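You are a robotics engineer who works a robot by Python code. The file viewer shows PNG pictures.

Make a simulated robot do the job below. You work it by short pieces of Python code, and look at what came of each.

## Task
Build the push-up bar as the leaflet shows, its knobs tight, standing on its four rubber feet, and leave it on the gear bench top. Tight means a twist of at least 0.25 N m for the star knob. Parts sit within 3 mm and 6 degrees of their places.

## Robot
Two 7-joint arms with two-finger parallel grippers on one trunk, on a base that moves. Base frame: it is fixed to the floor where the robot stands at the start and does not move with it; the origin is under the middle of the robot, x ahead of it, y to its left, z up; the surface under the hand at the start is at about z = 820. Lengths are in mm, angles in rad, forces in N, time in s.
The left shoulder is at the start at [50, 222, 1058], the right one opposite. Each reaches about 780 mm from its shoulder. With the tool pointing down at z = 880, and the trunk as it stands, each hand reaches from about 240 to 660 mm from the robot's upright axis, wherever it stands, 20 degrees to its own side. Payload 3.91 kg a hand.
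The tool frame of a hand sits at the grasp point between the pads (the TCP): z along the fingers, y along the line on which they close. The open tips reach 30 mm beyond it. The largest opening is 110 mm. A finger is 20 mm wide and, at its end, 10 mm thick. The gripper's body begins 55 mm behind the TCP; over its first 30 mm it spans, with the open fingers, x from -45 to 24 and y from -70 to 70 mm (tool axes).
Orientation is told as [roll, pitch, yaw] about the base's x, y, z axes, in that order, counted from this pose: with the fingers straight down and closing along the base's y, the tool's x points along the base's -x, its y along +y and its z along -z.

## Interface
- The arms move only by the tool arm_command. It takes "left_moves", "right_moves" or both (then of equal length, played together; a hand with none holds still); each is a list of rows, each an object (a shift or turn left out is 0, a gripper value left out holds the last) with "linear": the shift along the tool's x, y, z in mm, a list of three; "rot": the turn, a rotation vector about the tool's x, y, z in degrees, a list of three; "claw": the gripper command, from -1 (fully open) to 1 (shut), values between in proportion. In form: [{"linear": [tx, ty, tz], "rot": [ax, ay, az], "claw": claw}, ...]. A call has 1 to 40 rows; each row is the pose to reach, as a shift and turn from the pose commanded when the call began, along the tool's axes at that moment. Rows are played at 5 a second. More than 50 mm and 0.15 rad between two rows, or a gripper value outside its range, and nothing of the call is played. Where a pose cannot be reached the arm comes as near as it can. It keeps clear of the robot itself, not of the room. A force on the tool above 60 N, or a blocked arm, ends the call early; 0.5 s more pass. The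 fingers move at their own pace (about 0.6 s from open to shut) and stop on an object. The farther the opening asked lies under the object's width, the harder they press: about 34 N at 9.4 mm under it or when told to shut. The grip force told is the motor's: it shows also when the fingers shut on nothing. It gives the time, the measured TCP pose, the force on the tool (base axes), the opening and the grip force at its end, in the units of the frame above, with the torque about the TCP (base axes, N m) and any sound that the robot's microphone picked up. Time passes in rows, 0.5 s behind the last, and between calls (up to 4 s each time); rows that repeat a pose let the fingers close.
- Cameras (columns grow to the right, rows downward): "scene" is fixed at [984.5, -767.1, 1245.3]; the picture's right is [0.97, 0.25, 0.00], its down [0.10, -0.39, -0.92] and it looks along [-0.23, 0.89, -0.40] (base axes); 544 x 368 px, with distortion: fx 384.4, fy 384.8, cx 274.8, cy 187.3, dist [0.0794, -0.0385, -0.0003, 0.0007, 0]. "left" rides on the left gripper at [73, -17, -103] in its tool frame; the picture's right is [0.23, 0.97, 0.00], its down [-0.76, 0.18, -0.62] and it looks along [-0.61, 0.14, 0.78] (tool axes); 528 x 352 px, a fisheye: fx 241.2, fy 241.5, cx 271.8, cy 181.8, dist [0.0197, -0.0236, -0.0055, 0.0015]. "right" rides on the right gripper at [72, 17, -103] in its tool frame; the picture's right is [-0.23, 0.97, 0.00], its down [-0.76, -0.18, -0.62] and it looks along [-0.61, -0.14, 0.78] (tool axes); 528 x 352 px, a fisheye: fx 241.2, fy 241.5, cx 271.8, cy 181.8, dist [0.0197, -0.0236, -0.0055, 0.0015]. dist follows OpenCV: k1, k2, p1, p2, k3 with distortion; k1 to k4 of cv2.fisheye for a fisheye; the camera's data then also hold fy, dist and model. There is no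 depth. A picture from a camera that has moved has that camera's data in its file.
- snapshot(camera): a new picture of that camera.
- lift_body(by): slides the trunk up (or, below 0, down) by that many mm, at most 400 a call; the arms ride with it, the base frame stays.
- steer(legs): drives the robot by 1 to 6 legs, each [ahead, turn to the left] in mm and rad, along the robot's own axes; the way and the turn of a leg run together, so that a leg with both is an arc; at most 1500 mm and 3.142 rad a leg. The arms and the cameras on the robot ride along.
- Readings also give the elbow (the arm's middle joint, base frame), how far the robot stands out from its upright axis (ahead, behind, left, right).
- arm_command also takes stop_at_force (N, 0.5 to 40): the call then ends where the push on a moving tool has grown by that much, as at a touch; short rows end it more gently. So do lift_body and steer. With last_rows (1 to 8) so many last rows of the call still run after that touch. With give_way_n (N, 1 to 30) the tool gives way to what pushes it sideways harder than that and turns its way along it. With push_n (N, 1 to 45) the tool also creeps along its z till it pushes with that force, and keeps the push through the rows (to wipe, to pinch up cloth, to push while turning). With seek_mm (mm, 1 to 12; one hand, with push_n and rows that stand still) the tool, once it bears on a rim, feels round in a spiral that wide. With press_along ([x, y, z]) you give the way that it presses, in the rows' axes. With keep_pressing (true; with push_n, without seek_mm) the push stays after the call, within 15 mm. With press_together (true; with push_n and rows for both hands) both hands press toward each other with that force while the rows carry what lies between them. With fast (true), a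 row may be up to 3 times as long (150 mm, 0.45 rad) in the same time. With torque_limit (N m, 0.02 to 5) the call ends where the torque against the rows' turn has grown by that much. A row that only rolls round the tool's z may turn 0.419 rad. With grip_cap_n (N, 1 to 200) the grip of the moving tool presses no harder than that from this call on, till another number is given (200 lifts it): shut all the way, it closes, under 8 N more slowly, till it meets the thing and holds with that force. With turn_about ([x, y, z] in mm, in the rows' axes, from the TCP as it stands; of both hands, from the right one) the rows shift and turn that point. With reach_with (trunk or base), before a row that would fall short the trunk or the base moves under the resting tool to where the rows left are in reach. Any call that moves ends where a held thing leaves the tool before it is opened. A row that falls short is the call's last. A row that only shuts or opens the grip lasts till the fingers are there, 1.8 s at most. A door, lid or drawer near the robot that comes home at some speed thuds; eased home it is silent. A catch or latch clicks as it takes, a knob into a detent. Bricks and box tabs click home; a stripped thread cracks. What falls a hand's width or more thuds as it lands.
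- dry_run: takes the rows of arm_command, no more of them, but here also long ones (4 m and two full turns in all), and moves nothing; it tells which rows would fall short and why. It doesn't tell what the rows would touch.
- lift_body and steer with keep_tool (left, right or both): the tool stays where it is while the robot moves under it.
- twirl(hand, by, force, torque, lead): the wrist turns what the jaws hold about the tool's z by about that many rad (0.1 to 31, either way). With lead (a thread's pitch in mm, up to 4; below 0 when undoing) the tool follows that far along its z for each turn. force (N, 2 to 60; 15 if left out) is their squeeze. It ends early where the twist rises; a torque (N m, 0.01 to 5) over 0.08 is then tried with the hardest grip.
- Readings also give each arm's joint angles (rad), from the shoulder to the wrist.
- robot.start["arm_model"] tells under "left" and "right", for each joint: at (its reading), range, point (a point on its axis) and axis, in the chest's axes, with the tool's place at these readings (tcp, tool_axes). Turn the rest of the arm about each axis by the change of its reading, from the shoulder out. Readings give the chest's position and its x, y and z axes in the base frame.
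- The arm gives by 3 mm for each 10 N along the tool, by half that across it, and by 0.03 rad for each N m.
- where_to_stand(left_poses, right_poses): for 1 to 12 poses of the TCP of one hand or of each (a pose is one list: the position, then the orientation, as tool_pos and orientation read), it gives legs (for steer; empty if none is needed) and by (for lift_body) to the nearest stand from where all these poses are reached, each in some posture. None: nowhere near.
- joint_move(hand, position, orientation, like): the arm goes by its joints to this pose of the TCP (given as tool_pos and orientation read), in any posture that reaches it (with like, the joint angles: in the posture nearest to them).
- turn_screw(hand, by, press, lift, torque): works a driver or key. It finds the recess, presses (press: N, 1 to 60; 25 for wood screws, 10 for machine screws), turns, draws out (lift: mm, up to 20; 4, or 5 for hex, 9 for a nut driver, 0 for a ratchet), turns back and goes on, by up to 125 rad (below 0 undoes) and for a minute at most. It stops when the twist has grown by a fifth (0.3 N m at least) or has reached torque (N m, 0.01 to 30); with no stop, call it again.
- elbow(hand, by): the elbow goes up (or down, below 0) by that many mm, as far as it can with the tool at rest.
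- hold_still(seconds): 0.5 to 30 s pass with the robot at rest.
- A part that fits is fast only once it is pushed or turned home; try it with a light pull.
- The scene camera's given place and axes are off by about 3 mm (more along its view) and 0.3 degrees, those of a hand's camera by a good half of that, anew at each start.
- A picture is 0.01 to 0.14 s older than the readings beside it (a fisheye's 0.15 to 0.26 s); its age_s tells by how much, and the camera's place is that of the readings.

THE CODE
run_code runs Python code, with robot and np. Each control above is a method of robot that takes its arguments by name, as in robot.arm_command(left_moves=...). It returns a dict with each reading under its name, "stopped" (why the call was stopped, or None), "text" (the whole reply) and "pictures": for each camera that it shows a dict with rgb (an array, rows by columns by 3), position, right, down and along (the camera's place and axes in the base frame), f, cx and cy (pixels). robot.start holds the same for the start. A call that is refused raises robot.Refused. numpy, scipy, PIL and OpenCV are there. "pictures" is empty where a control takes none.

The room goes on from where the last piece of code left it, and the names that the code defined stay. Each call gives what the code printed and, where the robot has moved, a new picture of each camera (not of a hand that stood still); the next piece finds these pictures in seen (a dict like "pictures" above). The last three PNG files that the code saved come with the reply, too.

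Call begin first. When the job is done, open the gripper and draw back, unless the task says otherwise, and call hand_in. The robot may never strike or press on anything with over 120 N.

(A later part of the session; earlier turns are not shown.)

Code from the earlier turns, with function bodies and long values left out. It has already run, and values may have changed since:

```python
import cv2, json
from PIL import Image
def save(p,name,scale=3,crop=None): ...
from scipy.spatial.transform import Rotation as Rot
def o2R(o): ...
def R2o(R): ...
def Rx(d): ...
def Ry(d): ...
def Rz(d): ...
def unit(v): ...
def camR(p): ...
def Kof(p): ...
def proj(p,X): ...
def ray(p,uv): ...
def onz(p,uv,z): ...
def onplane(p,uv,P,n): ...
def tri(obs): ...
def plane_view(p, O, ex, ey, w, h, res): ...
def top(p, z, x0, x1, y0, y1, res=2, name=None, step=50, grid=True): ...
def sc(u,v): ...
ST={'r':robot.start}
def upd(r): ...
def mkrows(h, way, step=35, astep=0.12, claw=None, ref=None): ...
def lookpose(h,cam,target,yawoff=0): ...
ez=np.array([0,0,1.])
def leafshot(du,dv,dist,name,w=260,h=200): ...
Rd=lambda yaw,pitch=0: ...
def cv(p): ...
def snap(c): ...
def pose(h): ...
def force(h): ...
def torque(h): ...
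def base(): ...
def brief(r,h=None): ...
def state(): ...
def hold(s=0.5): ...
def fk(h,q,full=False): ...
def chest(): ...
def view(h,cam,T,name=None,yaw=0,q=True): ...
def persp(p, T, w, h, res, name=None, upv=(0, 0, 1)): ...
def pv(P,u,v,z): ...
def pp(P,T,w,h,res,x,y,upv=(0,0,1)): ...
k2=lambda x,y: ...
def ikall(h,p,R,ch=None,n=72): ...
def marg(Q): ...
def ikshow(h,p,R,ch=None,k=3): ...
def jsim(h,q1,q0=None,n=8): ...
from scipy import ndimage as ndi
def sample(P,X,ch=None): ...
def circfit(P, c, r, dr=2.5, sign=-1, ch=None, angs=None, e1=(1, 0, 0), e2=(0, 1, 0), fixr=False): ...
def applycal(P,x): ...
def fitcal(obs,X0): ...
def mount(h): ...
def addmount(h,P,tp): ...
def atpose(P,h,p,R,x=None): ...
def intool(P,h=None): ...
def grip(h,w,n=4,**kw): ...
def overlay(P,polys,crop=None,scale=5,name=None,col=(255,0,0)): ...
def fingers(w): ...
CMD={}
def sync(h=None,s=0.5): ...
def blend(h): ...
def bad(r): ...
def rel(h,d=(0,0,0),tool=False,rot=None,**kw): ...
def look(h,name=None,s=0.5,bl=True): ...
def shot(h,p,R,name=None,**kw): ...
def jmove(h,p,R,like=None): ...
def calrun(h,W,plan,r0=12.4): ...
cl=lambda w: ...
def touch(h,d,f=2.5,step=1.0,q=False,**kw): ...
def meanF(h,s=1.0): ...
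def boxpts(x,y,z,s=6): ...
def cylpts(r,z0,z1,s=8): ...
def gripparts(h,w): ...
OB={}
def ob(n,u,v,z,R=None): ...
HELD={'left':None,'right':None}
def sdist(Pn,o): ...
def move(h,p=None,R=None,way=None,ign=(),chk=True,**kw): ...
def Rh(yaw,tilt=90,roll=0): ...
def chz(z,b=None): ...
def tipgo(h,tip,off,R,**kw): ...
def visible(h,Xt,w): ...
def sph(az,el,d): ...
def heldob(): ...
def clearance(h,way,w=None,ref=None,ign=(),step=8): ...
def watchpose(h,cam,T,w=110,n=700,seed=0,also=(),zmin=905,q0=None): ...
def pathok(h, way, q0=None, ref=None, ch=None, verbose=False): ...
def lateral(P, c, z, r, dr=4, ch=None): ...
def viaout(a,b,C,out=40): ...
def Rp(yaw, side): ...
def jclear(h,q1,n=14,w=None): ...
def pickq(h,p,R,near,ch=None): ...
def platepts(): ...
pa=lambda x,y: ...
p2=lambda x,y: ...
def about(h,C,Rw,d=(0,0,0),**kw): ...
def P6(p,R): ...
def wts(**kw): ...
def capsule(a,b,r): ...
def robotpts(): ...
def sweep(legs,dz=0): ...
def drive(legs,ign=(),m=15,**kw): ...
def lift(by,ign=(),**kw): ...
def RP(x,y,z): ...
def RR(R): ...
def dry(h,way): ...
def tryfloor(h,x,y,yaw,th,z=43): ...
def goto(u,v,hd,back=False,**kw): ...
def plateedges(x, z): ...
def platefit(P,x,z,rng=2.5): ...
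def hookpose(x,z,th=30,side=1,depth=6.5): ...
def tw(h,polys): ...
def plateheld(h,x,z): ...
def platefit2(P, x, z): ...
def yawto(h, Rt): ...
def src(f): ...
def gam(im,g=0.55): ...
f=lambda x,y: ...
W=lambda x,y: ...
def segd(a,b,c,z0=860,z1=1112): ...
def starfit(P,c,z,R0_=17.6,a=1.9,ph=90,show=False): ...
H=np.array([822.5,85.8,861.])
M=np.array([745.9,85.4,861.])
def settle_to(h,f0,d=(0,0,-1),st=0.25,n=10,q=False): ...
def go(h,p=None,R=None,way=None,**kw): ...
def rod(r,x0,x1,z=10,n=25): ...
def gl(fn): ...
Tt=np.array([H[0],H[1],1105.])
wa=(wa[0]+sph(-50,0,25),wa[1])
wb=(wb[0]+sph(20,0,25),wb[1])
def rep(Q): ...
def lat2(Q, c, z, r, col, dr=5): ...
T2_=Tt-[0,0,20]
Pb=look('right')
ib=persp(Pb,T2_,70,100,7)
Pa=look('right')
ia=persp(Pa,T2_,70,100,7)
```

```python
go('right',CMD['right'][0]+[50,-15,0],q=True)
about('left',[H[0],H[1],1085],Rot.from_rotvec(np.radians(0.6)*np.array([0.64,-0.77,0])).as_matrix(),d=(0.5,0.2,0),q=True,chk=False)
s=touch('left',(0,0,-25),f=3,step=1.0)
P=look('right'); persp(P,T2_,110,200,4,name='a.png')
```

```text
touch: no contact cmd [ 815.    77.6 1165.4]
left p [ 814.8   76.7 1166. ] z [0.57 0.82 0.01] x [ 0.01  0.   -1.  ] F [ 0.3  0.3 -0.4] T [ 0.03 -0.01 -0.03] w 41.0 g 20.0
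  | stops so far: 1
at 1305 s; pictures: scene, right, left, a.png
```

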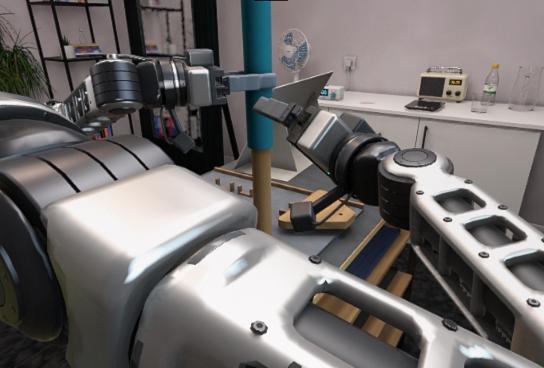

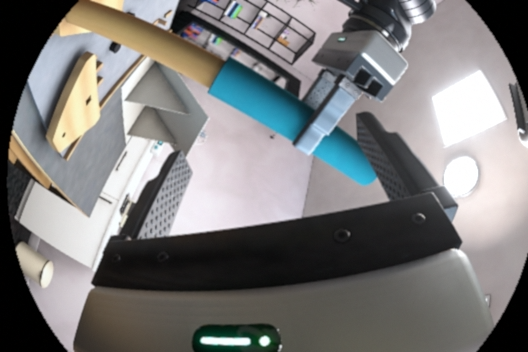

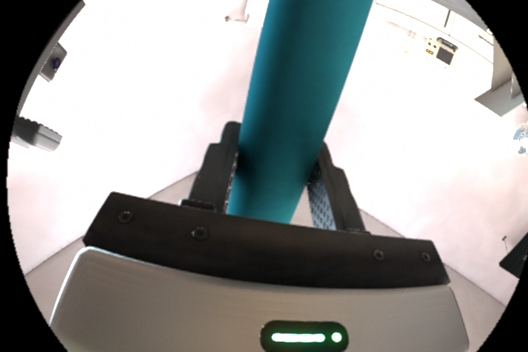

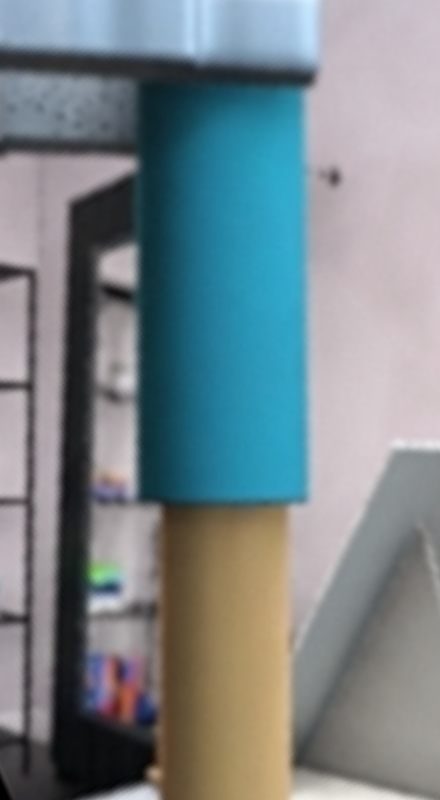

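```python
print(dry('left',[(CMD['left'][0]-[0,0,198],None)]))
if not touch('left',(0,0,-90),f=4,step=4):
    if not touch('left',(0,0,-85),f=4,step=4):
        touch('left',(0,0,-26),f=3,step=1.0)
P=look('right'); persp(P,H+[0,0,40],160,140,5,name='a.png'); state()
```

```text
('every row is in reach', 4)
touch: no contact cmd [ 815.    77.6 1075.4]
left p [ 813.9   78.  1075.4] z [0.57 0.82 0.01] x [ 0.01  0.   -1.  ] F [-0.7 -0.2  0. ] T [-0.03 -0.03  0.  ] w 41.0 g 20.4
  | stops so far: 1
touch: no contact cmd [815.   77.6 990.4]
left p [813.6  76.6 990.6] z [0.57 0.82 0.01] x [ 0.01  0.   -1.  ] F [-0.4  0.3 -0.2] T [-0.04 -0.01  0.01] w 41.0 g 20.3
  | stops so far: 1
touch: STOP stopped in row 26 (left hand): the force on the tool changed by as much as was asked; the  cmd [815.   77.6 967.3]
left p [815.1  76.8 967.3] z [0.57 0.82 0.01] x [ 0.01  0.   -1.  ] F [ 0.5 -0.   1.3] T [ 0.01  0.01 -0.03] w 41.0 g 19.9
  | stops so far: 1
base [ 776.64 -359.75   89.99] out [480.0, 293.0, 414.0, 583.0] trunk [-387.0, 95.0] chest [ 775.16 -360.68 1145.6 ]
left [0.714, 0.518, -1.361, 2.086, -0.66, -0.834, 1.415] elbow [ 422.82 -131.72  946.8 ]
right [-0.031, 1.374, -0.037, 2.327, 2.784, -0.368, -0.641] elbow [1290.99 -294.43 1084.8 ]
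at 1323 s; pictures: scene, left, a.png
```

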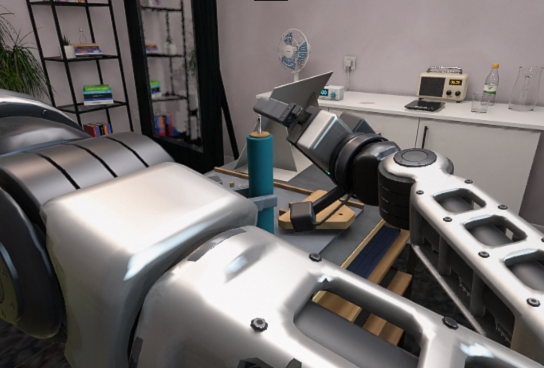

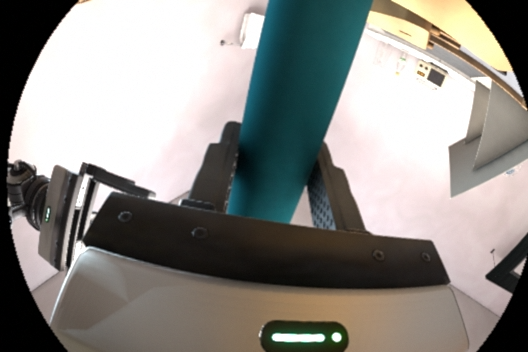

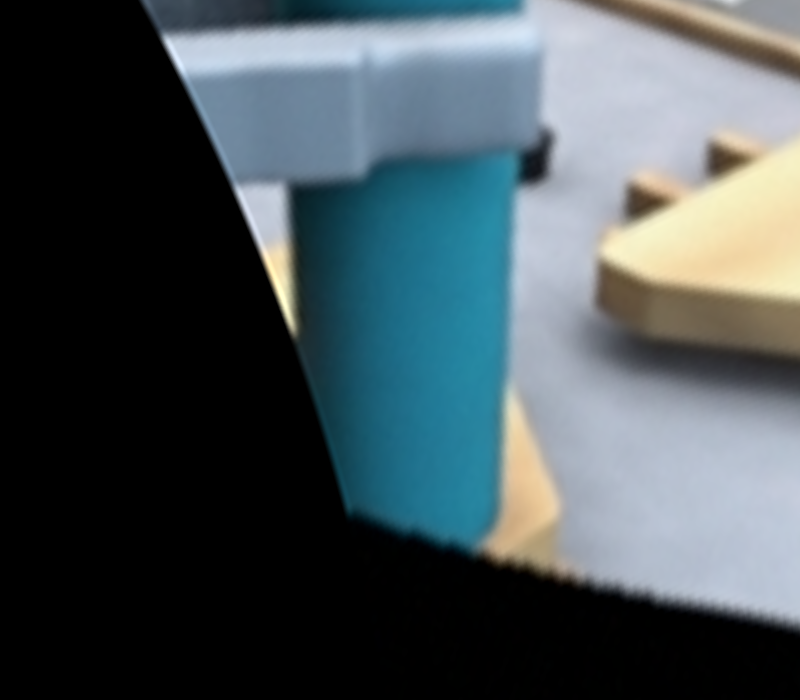

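```python
grip('left',66,n=5); HELD['left']=None
ob('barV',(H[0]-21.5,H[0]+22),(H[1]-21.5,H[1]+22),(861,1082))
p,R=CMD['left']
go('left',way=[(p+[0,0,15],None),(p+[0,0,25]-60*R[:,2],None)],step=15,chk=False,q=True)
wl=[([700,30,1000],Rh(35,55)),([575,53,960],Rd(0))]
pathok('left',wl,verbose=True); go('left',way=wl,claw=cl(48),q=True)
P=look('left'); top(P,851,440,720,-20,130,res=4,name='t.png',step=20)
```

```text
left p [814.4  78.4 968.4] z [0.57 0.82 0.01] x [ 0.01  0.   -1.  ] F [-0.6 -0.1  0.3] T [-0.03 -0.   -0.01] w 66.0 g 0.1
  | stops so far: 1
   [ 700.   30. 1000.] [ 1.51  1.08 -1.66  2.38  0.94 -0.62  0.63] [ 300. -152. 1134.]
   [575.  53. 960.] [ 1.69  0.88 -1.71  1.94  1.63 -1.51 -0.52] [ 336. -107. 1168.]
path ok: margin 0.07, lowest elbow 975, end q [ 1.69  0.88 -1.71  1.94  1.63 -1.51 -0.52]
at 1330 s; pictures: scene, left, t.png
```

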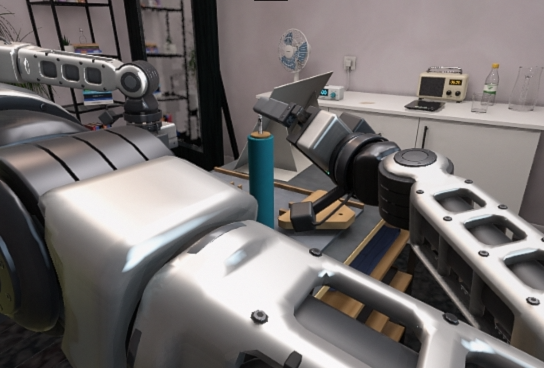

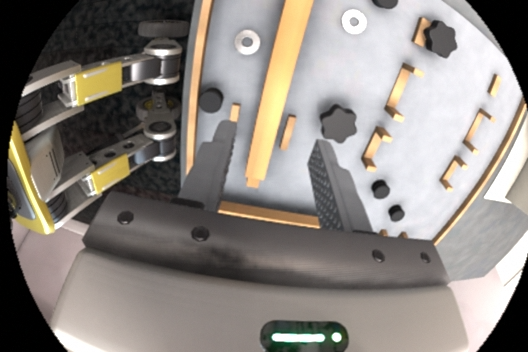

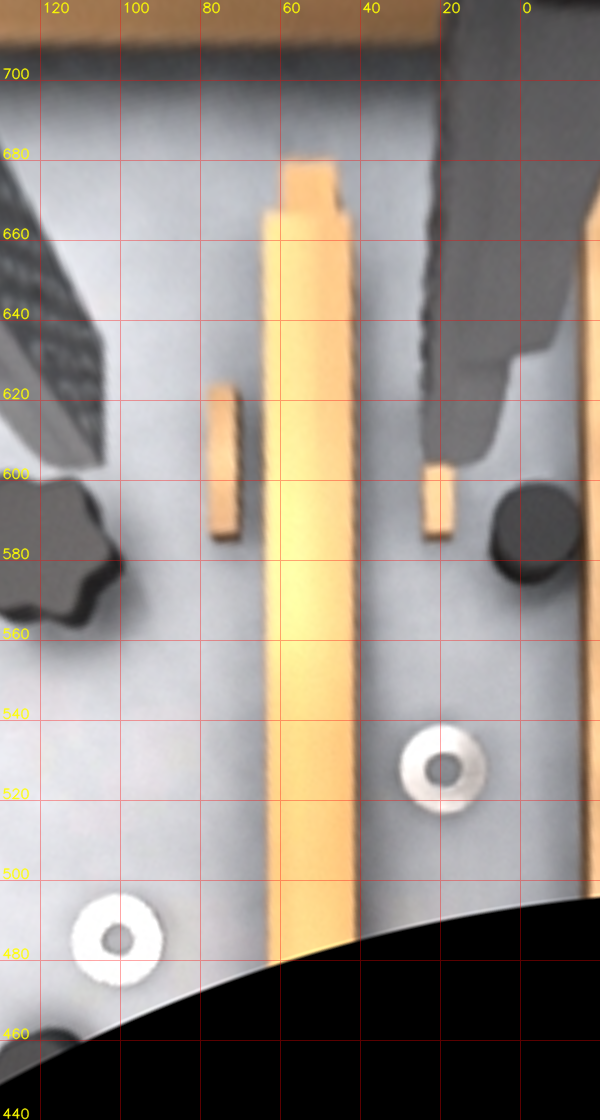

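```python
go('left',[562,52.6,895],Rd(0.4),claw=cl(40),step=15,q=True,extra=2); look('left')
if not touch('left',np.array([562,52.6,860.5])-CMD['left'][0],f=3,step=2):
    grip('left',5,n=8,grip_cap_n=34)
    rel('left',(0,0,45),step=8,chk=False)
    OB.pop('braceH'); HELD['left']=np.vstack([boxpts((-105,115),(-11,11),(9.5,31.5),10),boxpts((-121,131),(-7,7),(13.5,27.5),10)])
offT=np.array([130.7,0,20.5]); Rt_=Rh(0.25); pt=M+[0,0,22]-Rt_@offT
wl=[([560,60,1010],Rd(0,-10)),([640,80,1040],Rh(0,60)),([690,85.4,1025],Rt_),(pt,Rt_)]
pathok('left',wl+[(pt-[0,0,40],None)],verbose=True); print(dry('left',wl+[(pt-[0,0,40],None)]),clearance('left',wl))
```

```text
touch: no contact cmd [562.   52.6 860.5]
left p [562.   53.2 860.3] z [-0.01  0.   -1.  ] x [-1.    0.    0.01] F [ 0.3 -0.5 -0.6] T [-0.02  0.02  0.04] w 40.4 g 0.2
  | stops so far: 1
left p [561.9  53.  860.4] z [-0.01  0.   -1.  ] x [-1.   -0.01  0.01] F [-0.4 -0.3  0.1] T [ 0.03  0.02 -0.01] w 21.3 g 33.8
  | stops so far: 1
left p [562.4  53.4 903.3] z [-0.01  0.   -1.  ] x [-1.   -0.01  0.01] F [ 0.8 -1.  -1.1] T [-0.01  0.01  0.02] w 21.3 g 34.3
  | stops so far: 1
   [ 560.   60. 1010.] [ 1.74  1.   -1.63  1.9   1.79 -1.49 -0.68] [ 315. -135. 1180.]
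   [ 640.   80. 1040.] [ 1.56  1.08 -1.6   1.79  2.5  -0.94 -1.21] [ 302. -151. 1148.]
   [ 690.   85. 1025.] [ 0.97  0.93 -1.18  1.69  2.84 -0.86 -1.65] [ 327. -146. 1049.]
   [ 725.   85. 1014.] [ 0.96  0.84 -1.19  1.69  2.78 -0.78 -1.64] [ 345. -132. 1035.]
   [725.  85. 974.] [ 0.89  0.81 -1.2   1.62  2.79 -0.82 -1.74] [ 353. -135. 1018.]
path ok: margin 0.03, lowest elbow 1017, end q [ 0.89  0.81 -1.2   1.62  2.79 -0.82 -1.74]
('every row is in reach', 12) {}
at 1341 s; pictures: scene, left
```

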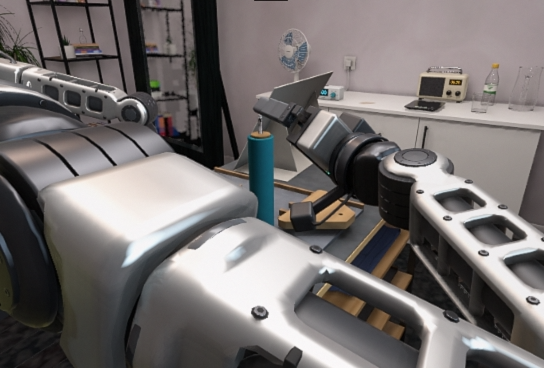

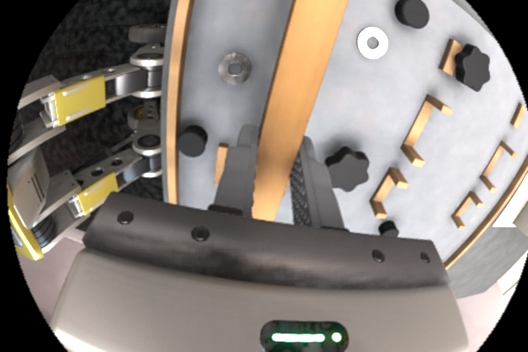

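```python
go('left',way=wl,step=22,astep=0.09); state()
Tm=M+[0,0,10]
wa=watchpose('right',Tm+sph(-65,25,190),Tm,w=110,also=[Tm+[0,0,50]],n=900)
wb=watchpose('right',Tm+sph(-28,30,215),Tm,w=110,also=[Tm+[0,0,50]],n=900)
```

```text
left p [ 725.4   86.5 1014.1] z [1. 0. 0.] x [ 0.  0. -1.] F [-0.9  0.3 -0.5] T [ 0.01  0.07 -0.02] w 21.3 g 34.2
  | stops so far: 1
base [ 776.64 -359.75   89.99] out [502.0, 293.0, 491.0, 583.0] trunk [-393.0, 89.0] chest [ 775.42 -361.12 1152.7 ]
left [0.784, 0.766, -0.937, 1.686, 2.539, -0.85, -1.466] elbow [ 360.45 -144.1  1000.  ]
right [-0.045, 1.358, -0.045, 2.323, 2.773, -0.374, -0.658] elbow [1286.33 -293.18 1085.8 ]
watch right [709. -18. 913.] z [-0.5   0.34 -0.8 ] x [ 0.84 -0.02 -0.54] q [ 0.91  0.35 -1.31  2.16  0.66 -1.37  0.16] cost 3.49
watch right [795. -35. 934.] z [-0.55 -0.1  -0.83] x [ 0.68  0.51 -0.52] q [ 0.78  0.56 -0.91  2.14  1.35 -1.49 -0.86] cost 2.62
at 1346 s; pictures: scene, left
```

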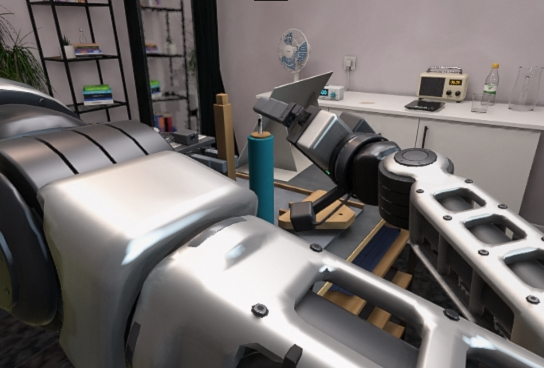

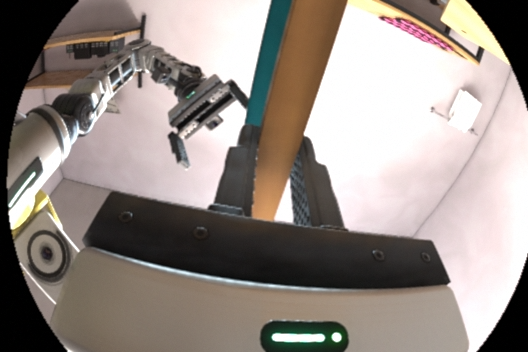

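```python
wA=([762,-8,915],Rh(90,30)); wB=([868,12,915],Rh(150,30))
w1=[([985,30,1050],Rh(150,55)),([900,5,950],Rh(150,30)),wB]
pathok('right',w1+[([830,-25,925],Rh(120,30)),wA],verbose=True); print(dry('right',w1+[([830,-25,925],Rh(120,30)),wA]),clearance('right',w1+[([830,-25,925],Rh(120,30)),wA]))
```

```text
[ 985.   30. 1050.] [ 0.54  1.47 -0.47  2.24  1.93 -0.78 -0.48] [1293. -277. 1129.]
   [900.   5. 950.] [ 0.83  0.95 -0.89  2.31  1.22 -1.35  0.13] [1231. -167. 1036.]
   [868.  12. 915.] [ 0.8   0.83 -0.99  2.25  1.07 -1.32  0.16] [1206. -151. 1011.]
   [830. -25. 925.] [ 0.83  0.58 -1.16  2.42  0.65 -1.69  0.96] [1147. -115.  985.]
   [762.  -8. 915.] [ 0.93  0.18 -1.33  2.11  0.48 -2.    1.52] [1031.  -71.  979.]
path ok: margin 0.01, lowest elbow 962, end q [ 0.93  0.18 -1.33  2.11  0.48 -2.    1.52]
('every row is in reach', 15) {}
at 1346 s; pictures: scene
```

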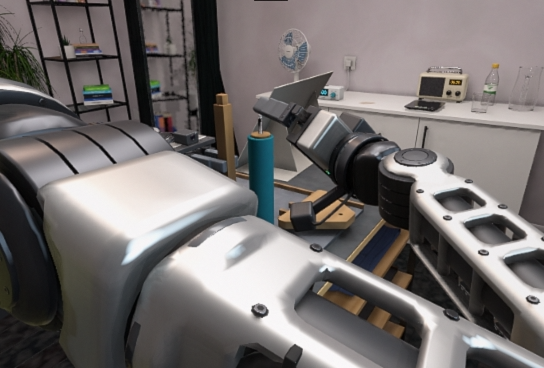

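```python
wA=([780,-8,915],Rh(100,38))
def sq(c,s,z,hd=0):
    return [np.array([c[0],c[1],z])+Rz(hd)@np.array([a_*s/2,b_*s/2,0]) for a_,b_ in ((1,1),(1,-1),(-1,-1),(-1,1),(1,1))]
def pov(P,T,w,h,res,polys,col=(255,0,0)):
    im=persp(P,T,w,h,res).copy(); T=np.array(T,float); d=unit(T-P['position']); rg=unit(np.cross(d,ez)); dn=np.cross(d,rg); D=np.linalg.norm(T-P['position'])
    for pl in polys:
        X=np.array(pl,float)-P['position']; s=D/(X@d); m=np.c_[(X@rg*s+w/2)*res-.5,(X@dn*s+h/2)*res-.5]
        for q_ in m: cv2.circle(im,tuple(np.round(q_*16).astype(int)),32,col,-1,cv2.LINE_AA,4)
    return im
def tenpolys():
    p,R=CMD['left']; t=p+R@offT
    return [sq(M,15,861),sq(t,14,t[2]),sq(t,22,t[2]+16)]
go('right',way=w1,q=True); Pb=look('right')
go('right',way=[([835,-20,920],Rh(122,33)),wA],q=True); Pa=look('right')
ims=[pov(Q,M+[0,0,20],60,70,9,tenpolys()) for Q in (Pa,Pb)]; Image.fromarray(np.hstack(ims)).save('a.png'); print(Pa['position'],Pb['position'])
```

```text
[ 782.13 -127.48  950.77] [955.49 -59.83 967.15]
at 1352 s; pictures: scene, right, left, a.png
```

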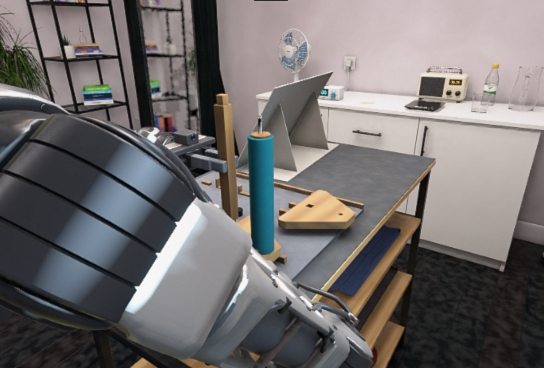

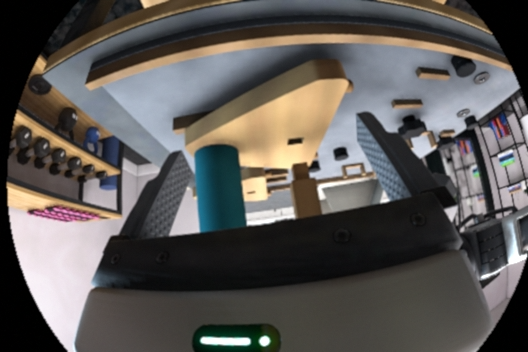

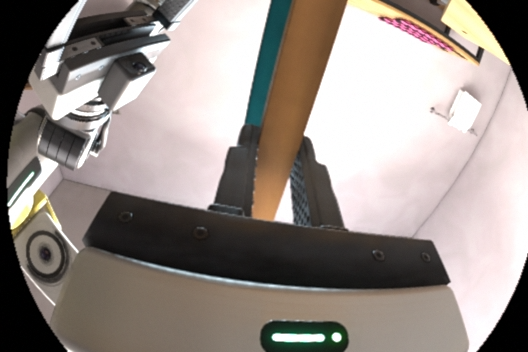

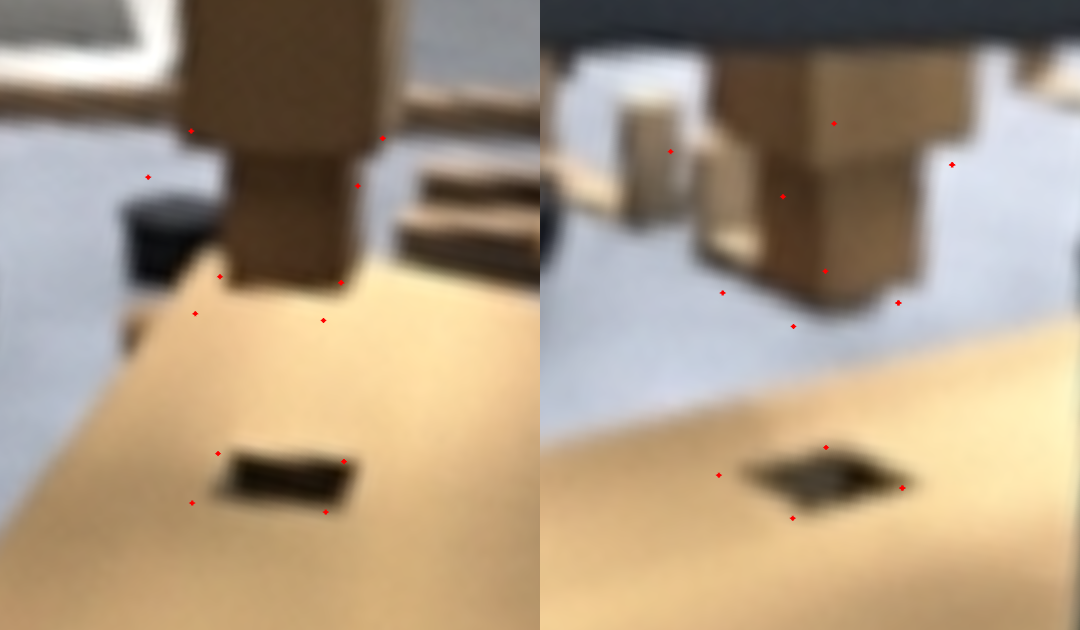

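```python
offT=np.array([128,0,20.5])
rel('left',(-0.85,-1.0,-20.5),step=6,q=True,chk=False)
Pa=look('right')
go('right',way=[([835,-20,920],Rh(122,33)),wB],q=True); Pb=look('right')
ims=[pov(Q,M+[1,1,8],45,45,12,tenpolys()[:2]) for Q in (Pa,Pb)]; Image.fromarray(np.hstack(ims)).save('a.png'); print(pose('left')[0],CMD['left'][0])
```

```text
[724.03  83.89 993.6 ] [724.55  84.31 993.2 ]
at 1356 s; pictures: scene, right, left, a.png
```

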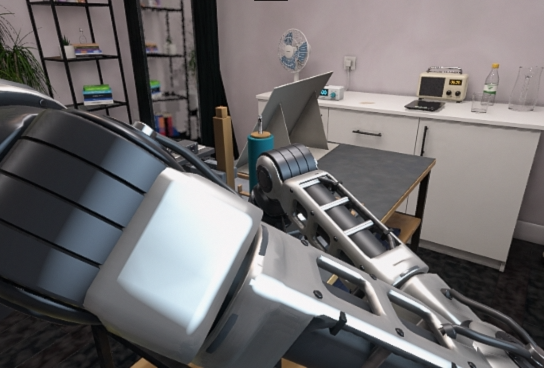

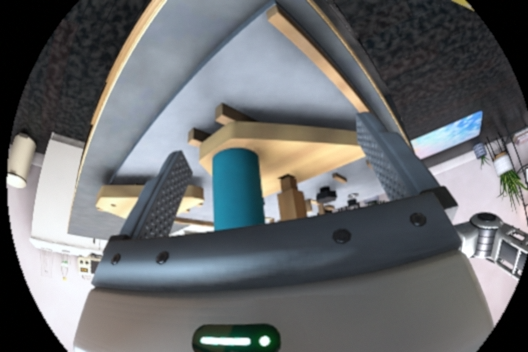

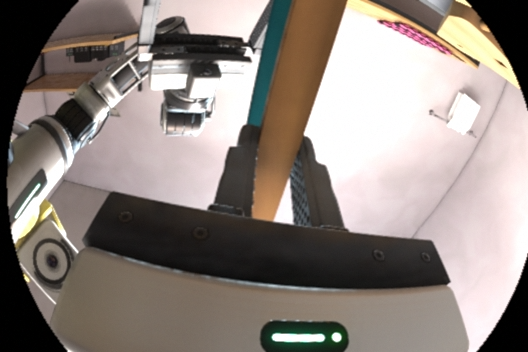

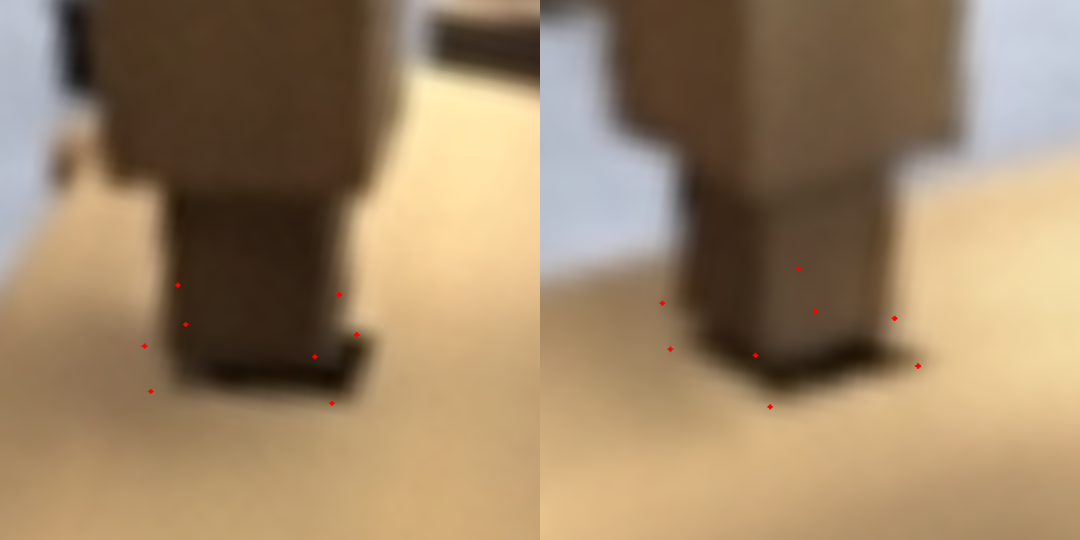

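```python
rel('left',(1.2,1.2,0),q=True,chk=False)
Pb=look('right')
go('right',way=[([835,-20,920],Rh(122,33)),wA],q=True); Pa=look('right')
ims=[persp(Q,M+[1,1,8],45,45,12) for Q in (Pa,Pb)]; Image.fromarray(np.hstack(ims)).save('a.png'); print(pose('left')[0],CMD['left'][0])
```

```text
[726.51  86.23 993.4 ] [725.75  85.51 993.2 ]
at 1360 s; pictures: scene, right, a.png
```

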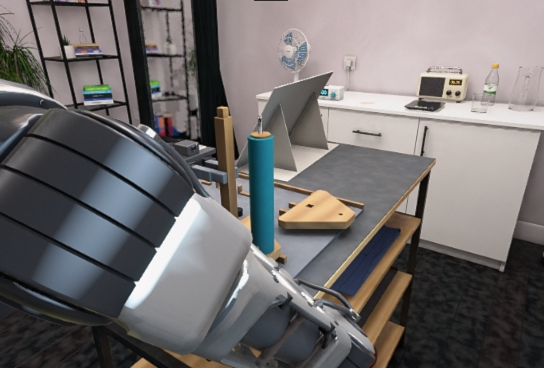

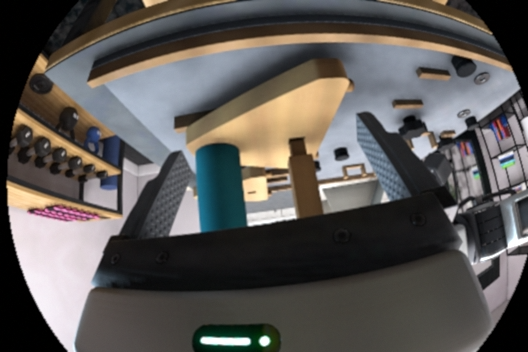

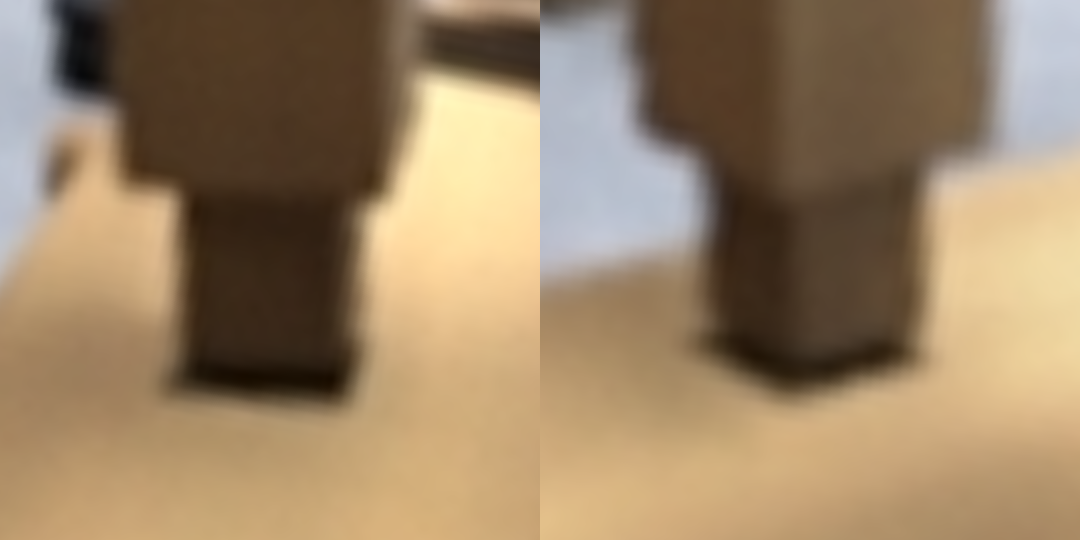

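```python
touch('left',(-0.1,-0.3,-25),f=3,step=0.8)
Pa=look('right'); persp(Pa,M+[1,1,8],45,45,12,name='a.png')
```

```text
touch: STOP stopped in row 28 (left hand): the force on the tool changed by as much as was asked; the  cmd [725.7  85.3 974.5]
left p [725.6  85.2 974.5] z [ 1.  0. -0.] x [-0.    0.01 -1.  ] F [-0.5  0.9  0.2] T [0.06 0.02 0.01] w 21.3 g 34.0
  | stops so far: 1
at 1367 s; pictures: scene, left, a.png
```

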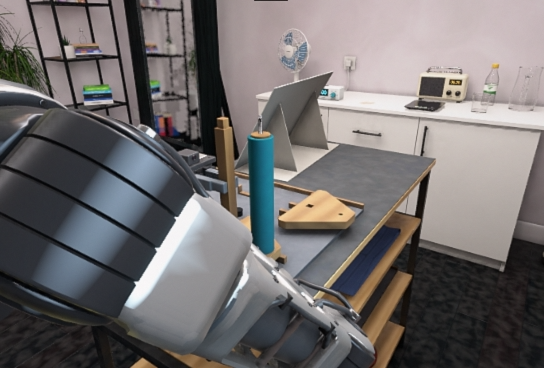

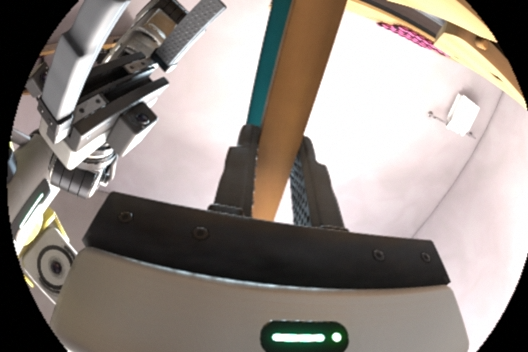

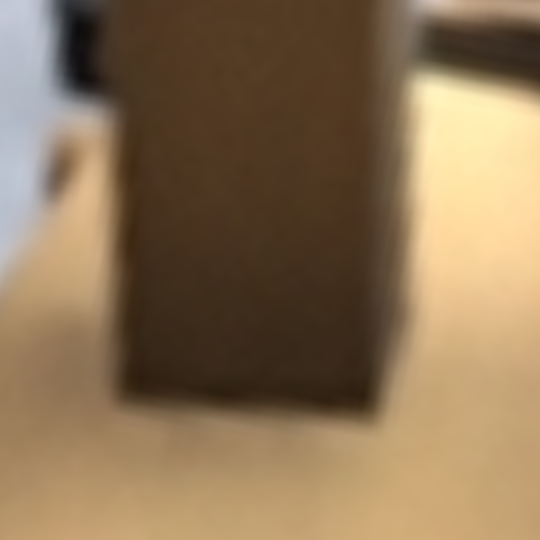

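```python
grip('left',50,n=5); HELD['left']=None
ob('braceV',(M[0]-11.5,M[0]+12),(M[1]-11.5,M[1]+12),(861,1098))
p,R=CMD['left']; go('left',way=[(p+[-45,0,8],None),(p+[-90,0,40],None)],step=15,chk=False,q=True)
x2=np.array([806.8,292,0.56]); ph,Rhk=hookpose(x2,861.5,side=1); print(ph,Rhk)
w1=[([835,-20,920],Rh(122,33)),([900,0,950],Rh(150,30)),([1000,80,990],Rd(200,0)),([950,230,980],Rd(255,20)),(ph+[0,0,60],Rhk)]
pathok('right',w1+[(ph,Rhk)],verbose=True); print(dry('right',w1+[(ph,Rhk)]),clearance('right',w1))
```

```text
left p [726.8  84.2 974. ] z [1.   0.   0.01] x [ 0.01 -0.   -1.  ] F [ 0.3  0.2 -0.6] T [-0.    0.03 -0.03] w 50.0 g 0.0
  | stops so far: 1
[861.84 282.7  885.55] [[-0.01  1.   -0.  ]
 [ 0.87  0.01  0.5 ]
 [ 0.5   0.   -0.87]]
   [835. -20. 920.] [ 0.63  0.57 -1.    2.43  0.54 -1.69  0.77] [1144. -149.  949.]
   [900.   0. 950.] [ 0.65  0.86 -0.69  2.34  1.17 -1.49  0.08] [1214. -175.  999.]
   [1000.   80.  990.] [ 1.18  0.79 -0.96  1.82  1.37 -1.95 -1.02] [1199. -103. 1078.]
   [950. 230. 980.] [ 1.54  0.52 -1.49  1.35  1.22 -1.46 -2.05] [1130.  -44. 1144.]
   [862. 283. 946.] [ 1.41  0.28 -1.44  1.12  1.   -1.23 -2.26] [1061.  -23. 1109.]
   [862. 283. 886.] [ 1.31  0.25 -1.45  1.05  0.92 -1.13 -2.25] [1054.  -27. 1078.]
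path ok: margin 0.06, lowest elbow 929, end q [ 1.31  0.25 -1.45  1.05  0.92 -1.13 -2.25]
('every row is in reach', 20) {}
at 1371 s; pictures: scene, left
```

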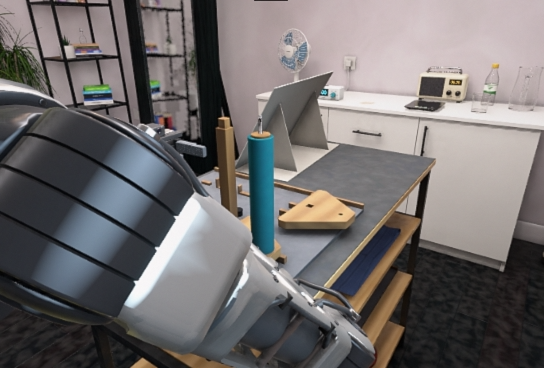

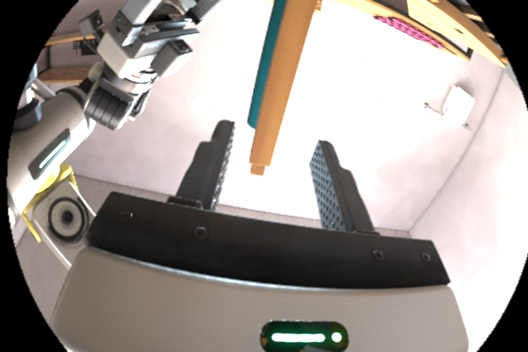

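```python
def armgap(h):
    c,C=chest(); _,_,pts,_=fk(h,ST['r'][h+'_joint angles'],True); pts=c+pts@C.T
    return {k:round(float(segd(pts[3],pts[5],np.array(cc[:2]),z1=z1)),1) for k,cc,z1 in (('bar',H,1112),('brace',M,1100))}
go('right',way=w1[:3],q=True,claw=cl(99.5)); print(armgap('right'))
go('right',way=[w1[3],(ph+[40,0,50],Rhk)],q=True,step=20); print(armgap('right')); state()
go('left',[600,150,1050],Rh(5,65),q=True,claw=-1)
P=look('left'); save(dict(P,rgb=P['rgb'][::-1,::-1].copy()),'a.png',2)
```

```text
{'bar': 189.4, 'brace': 265.6}
{'bar': 127.7, 'brace': 187.4}
base [ 776.64 -359.75   89.99] out [673.0, 293.0, 513.0, 382.0] trunk [-393.0, 89.0] chest [ 776.   -359.13 1149.9 ]
left [0.595, 0.86, -0.632, 1.63, 2.524, -1.122, -1.445] elbow [ 336.78 -184.08  990.2 ]
right [1.389, 0.379, -1.422, 1.173, 1.002, -1.213, -2.302] elbow [1091.57  -31.33 1100.9 ]
at 1380 s; pictures: scene, right, left, a.png
```

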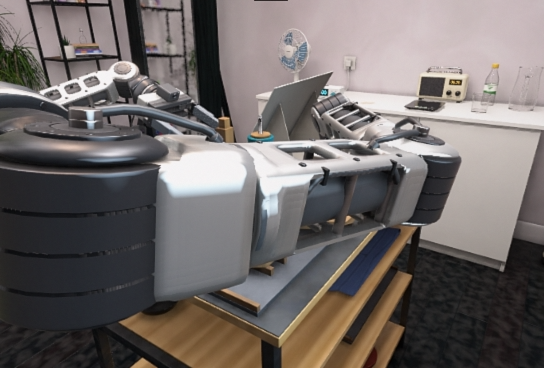

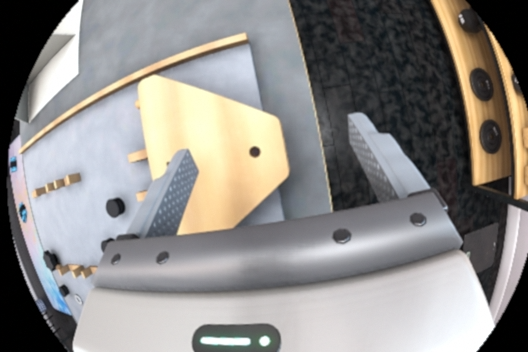

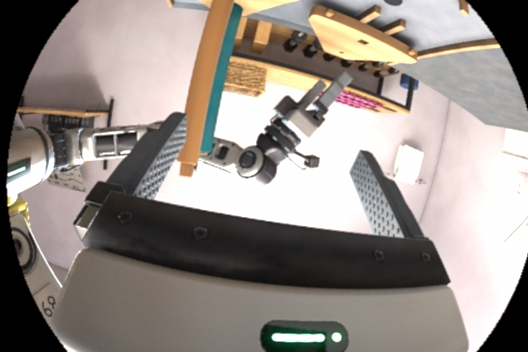

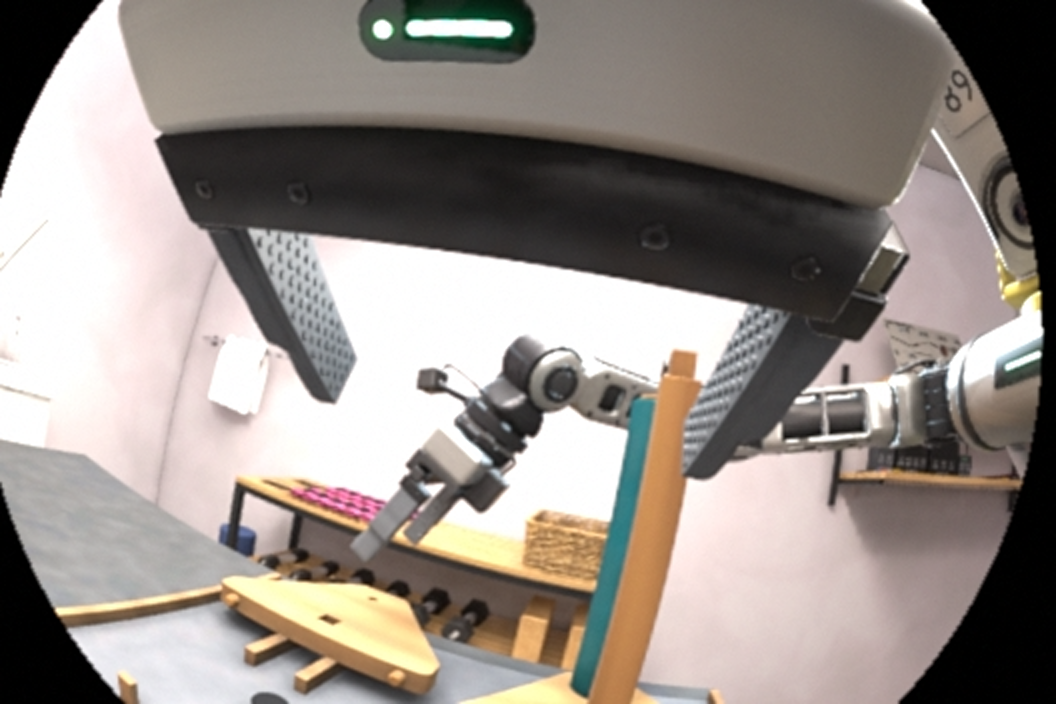

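```python
touch('right',ph+[0,0,50]-CMD['right'][0],f=3,step=2.5); print(armgap('right'))
P=look('right'); xx=platefit(P,x2,861.5); xx2=platefit2(P,x2,861.5); top(P,861.5,750,930,180,400,res=4,name='t.png',step=25)
print(circfit(P,[883,292.5,861.5],4.5,dr=2.5,sign=1))
```

```text
touch: no contact cmd [861.8 282.7 935.5]
right p [861.9 283.9 936.2] z [-0.    0.5  -0.87] x [-0.01  0.87  0.5 ] F [-1.4  0.4 -0.6] T [-0.01 -0.03  0.02] w 99.9 g 0.1
  | stops so far: 1
{'bar': 100.4, 'brace': 156.8}
plate [806.97 292.71  -0.13] scale 0.9932 bias 0.09 res 0.10
plate2 [806.09 291.95   0.42] res 0.21 41
(array([883.45, 292.54, 861.5 ]), np.float64(4.315062900389196), np.float64(0.05080141514567815))
at 1385 s; pictures: scene, right, t.png
```

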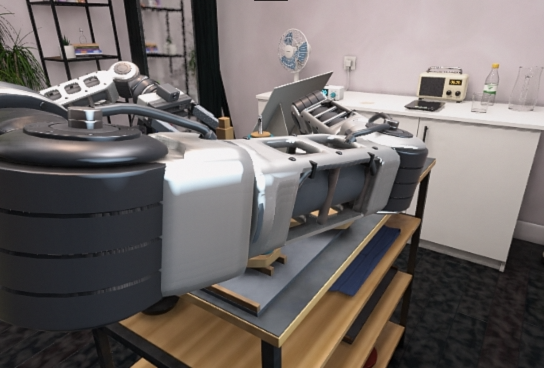

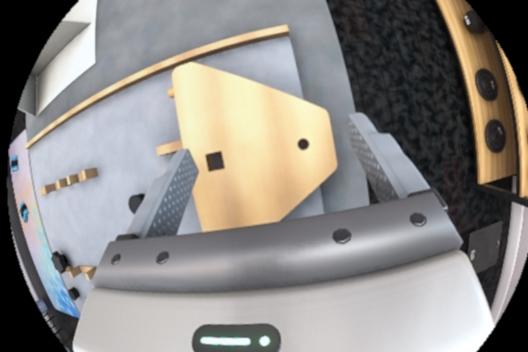

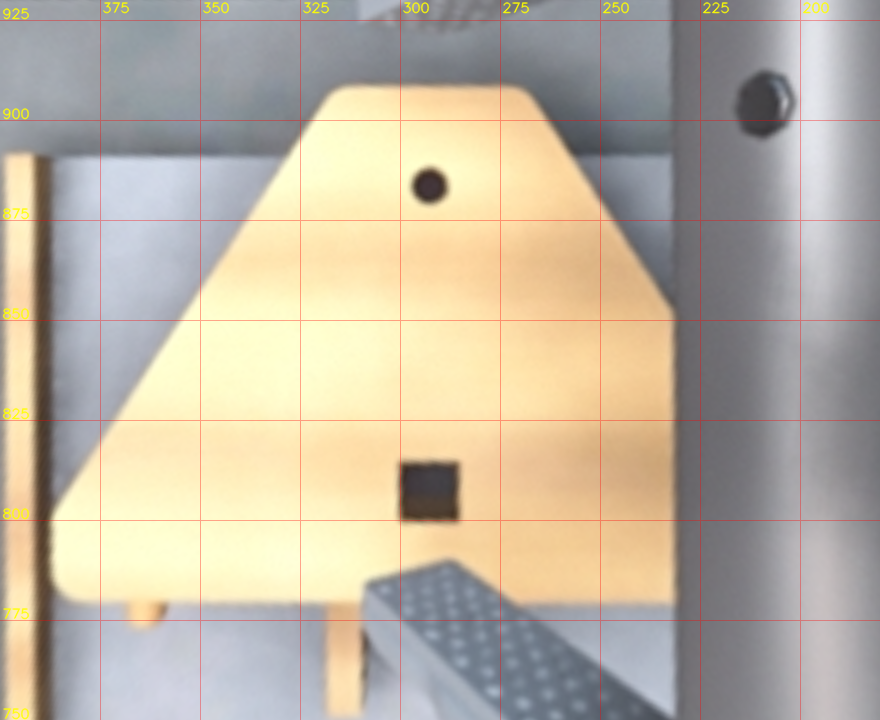

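```python
x2=np.array([807.0,292.7,-0.1]); ph,Rhk=hookpose(x2,861.3,side=1)
go('right',ph+[0,0,14],Rhk,step=8,q=True,ign=('plateL',)); P=look('right'); xx=platefit(P,x2,861.3)
ph2,_=hookpose(np.r_[xx[:2],x2[2]],861.3,side=1); print(ph,ph2,CMD['right'][0],pose('right')[0])
overlay(P,tw('right',fingers(99.5))+[sq(xx,15,861.3)],crop=(120,80,420,260),scale=3.5,name='a.png')
```

```text
plate [806.55 293.26  -0.19] scale 0.9958 bias 0.04 res 0.08
[861.93 282.76 885.35] [861.49 283.33 885.35] [861.67 282.94 899.48] [860.64 283.65 900.  ]
at 1387 s; pictures: scene, right, a.png
```

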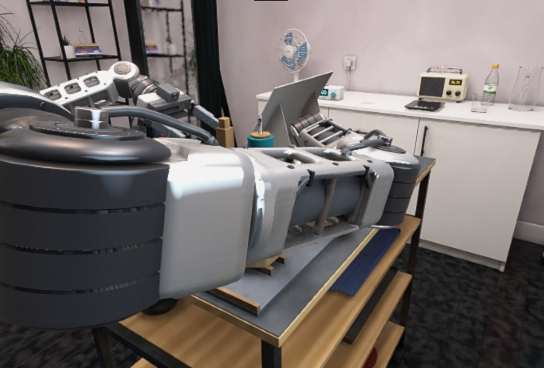

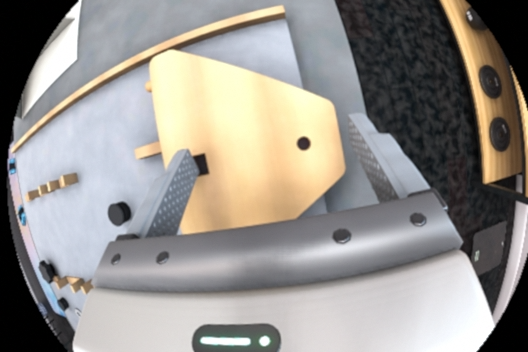

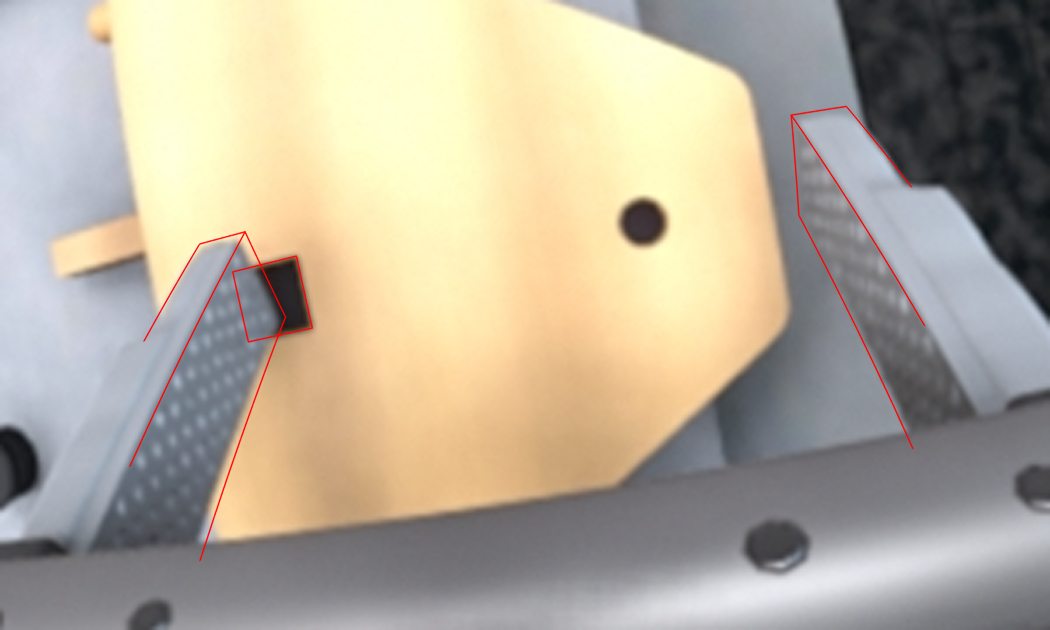

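```python
touch('right',ph2+[0,0,-2]-CMD['right'][0],f=3,step=0.7)
print('depth',ph2[2]+6.5-CMD['right'][0][2])
grip('right',80,n=8,grip_cap_n=18)
if 92.5<ST['r']['right_grip_width']<95.5:
    f0=meanF('right',1); rel('right',(0,0,6),step=1,chk=False); print(f0,meanF('right',1))
P=look('right'); xx=platefit2(P,x2,861.3+6)
```

```text
touch: no contact cmd [861.5 283.3 883.3]
right p [860.5 283.5 885.2] z [-0.    0.5  -0.87] x [0.01 0.87 0.5 ] F [-0.6  0.1  1.9] T [0.03 0.1  0.01] w 99.9 g 0.0
  | stops so far: 1
depth 8.5
right p [860.6 283.  885.1] z [-0.    0.5  -0.86] x [0.01 0.86 0.5 ] F [0.6 0.2 3.7] T [0.01 0.21 0.01] w 94.4 g 16.2
  | stops so far: 1
right p [862.  283.1 889.7] z [ 0.    0.5  -0.86] x [0.   0.86 0.5 ] F [ 0.  -0.1 -1.4] T [ 0.01 -0.04  0.02] w 94.4 g 16.5
  | stops so far: 1
[0.69 0.77 2.8 ] [ 0.37  0.76 -2.  ]
plate2 [805.68 292.12   0.4 ] res 0.29 38
at 1398 s; pictures: scene, right
```

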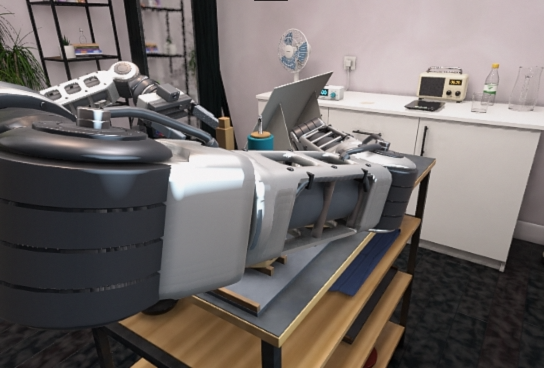

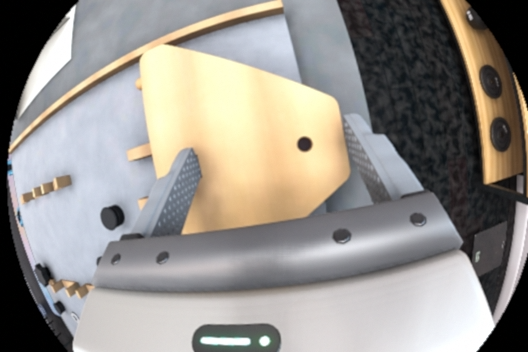

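```python
x2h=np.array([806.3,292.6,0.1]); HELD['right']=plateheld('right',x2h,865.5); OB.pop('plateL')
p,R=CMD['right']; offM=R.T@(np.array([x2h[0],x2h[1],865.5-18])-p); Rpl=R.copy(); print(offM)
go('right',p+[15,-10,90],step=10,q=True,chk=False); print(armgap('right'),ST['r']['right_grip_width'])
lift(78); sync(); state()
R=Rz(0.15)@Rpl; pT=np.array([M[0]+0.7,M[1]+0.5,1130])-R@offM
w1=[([875,262,1175],R),(pT+[0,0,4],R)]
pathok('right',w1+[(pT-[0,0,50],R)],verbose=True); print(dry('right',w1+[(pT-[0,0,50],R)]),clearance('right',w1))
```

```text
[-12.92 -55.34  40.81]
{'bar': 108.5, 'brace': 167.1} 94.4
chest z 1229.0 [-471.0, 11.0]
base [ 776.64 -359.75   89.99] out [664.0, 293.0, 513.0, 372.0] trunk [-471.0, 11.0] chest [ 775.11 -359.32 1229.  ]
left [1.042, 0.88, -0.824, 1.466, 2.185, -1.258, -1.093] elbow [ 334.29 -130.79 1140.1 ]
right [1.459, 0.344, -1.403, 1.215, 1.021, -1.318, -2.248] elbow [1078.09  -23.81 1201.8 ]
   [ 875.  262. 1175.] [ 1.67  0.33 -1.34  1.21  1.17 -1.5  -2.3 ] [1077.  -24. 1261.]
   [ 802.   77. 1176.] [ 1.98  0.38 -1.62  1.92  1.44 -1.52 -1.59] [1089.  -49. 1342.]
   [ 802.   77. 1122.] [ 1.87  0.38 -1.67  1.98  1.3  -1.49 -1.52] [1089.  -38. 1310.]
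path ok: margin 0.48, lowest elbow 1210, end q [ 1.87  0.38 -1.67  1.98  1.3  -1.49 -1.52]
('every row is in reach', 7) {}
at 1403 s; pictures: scene, right, left
```

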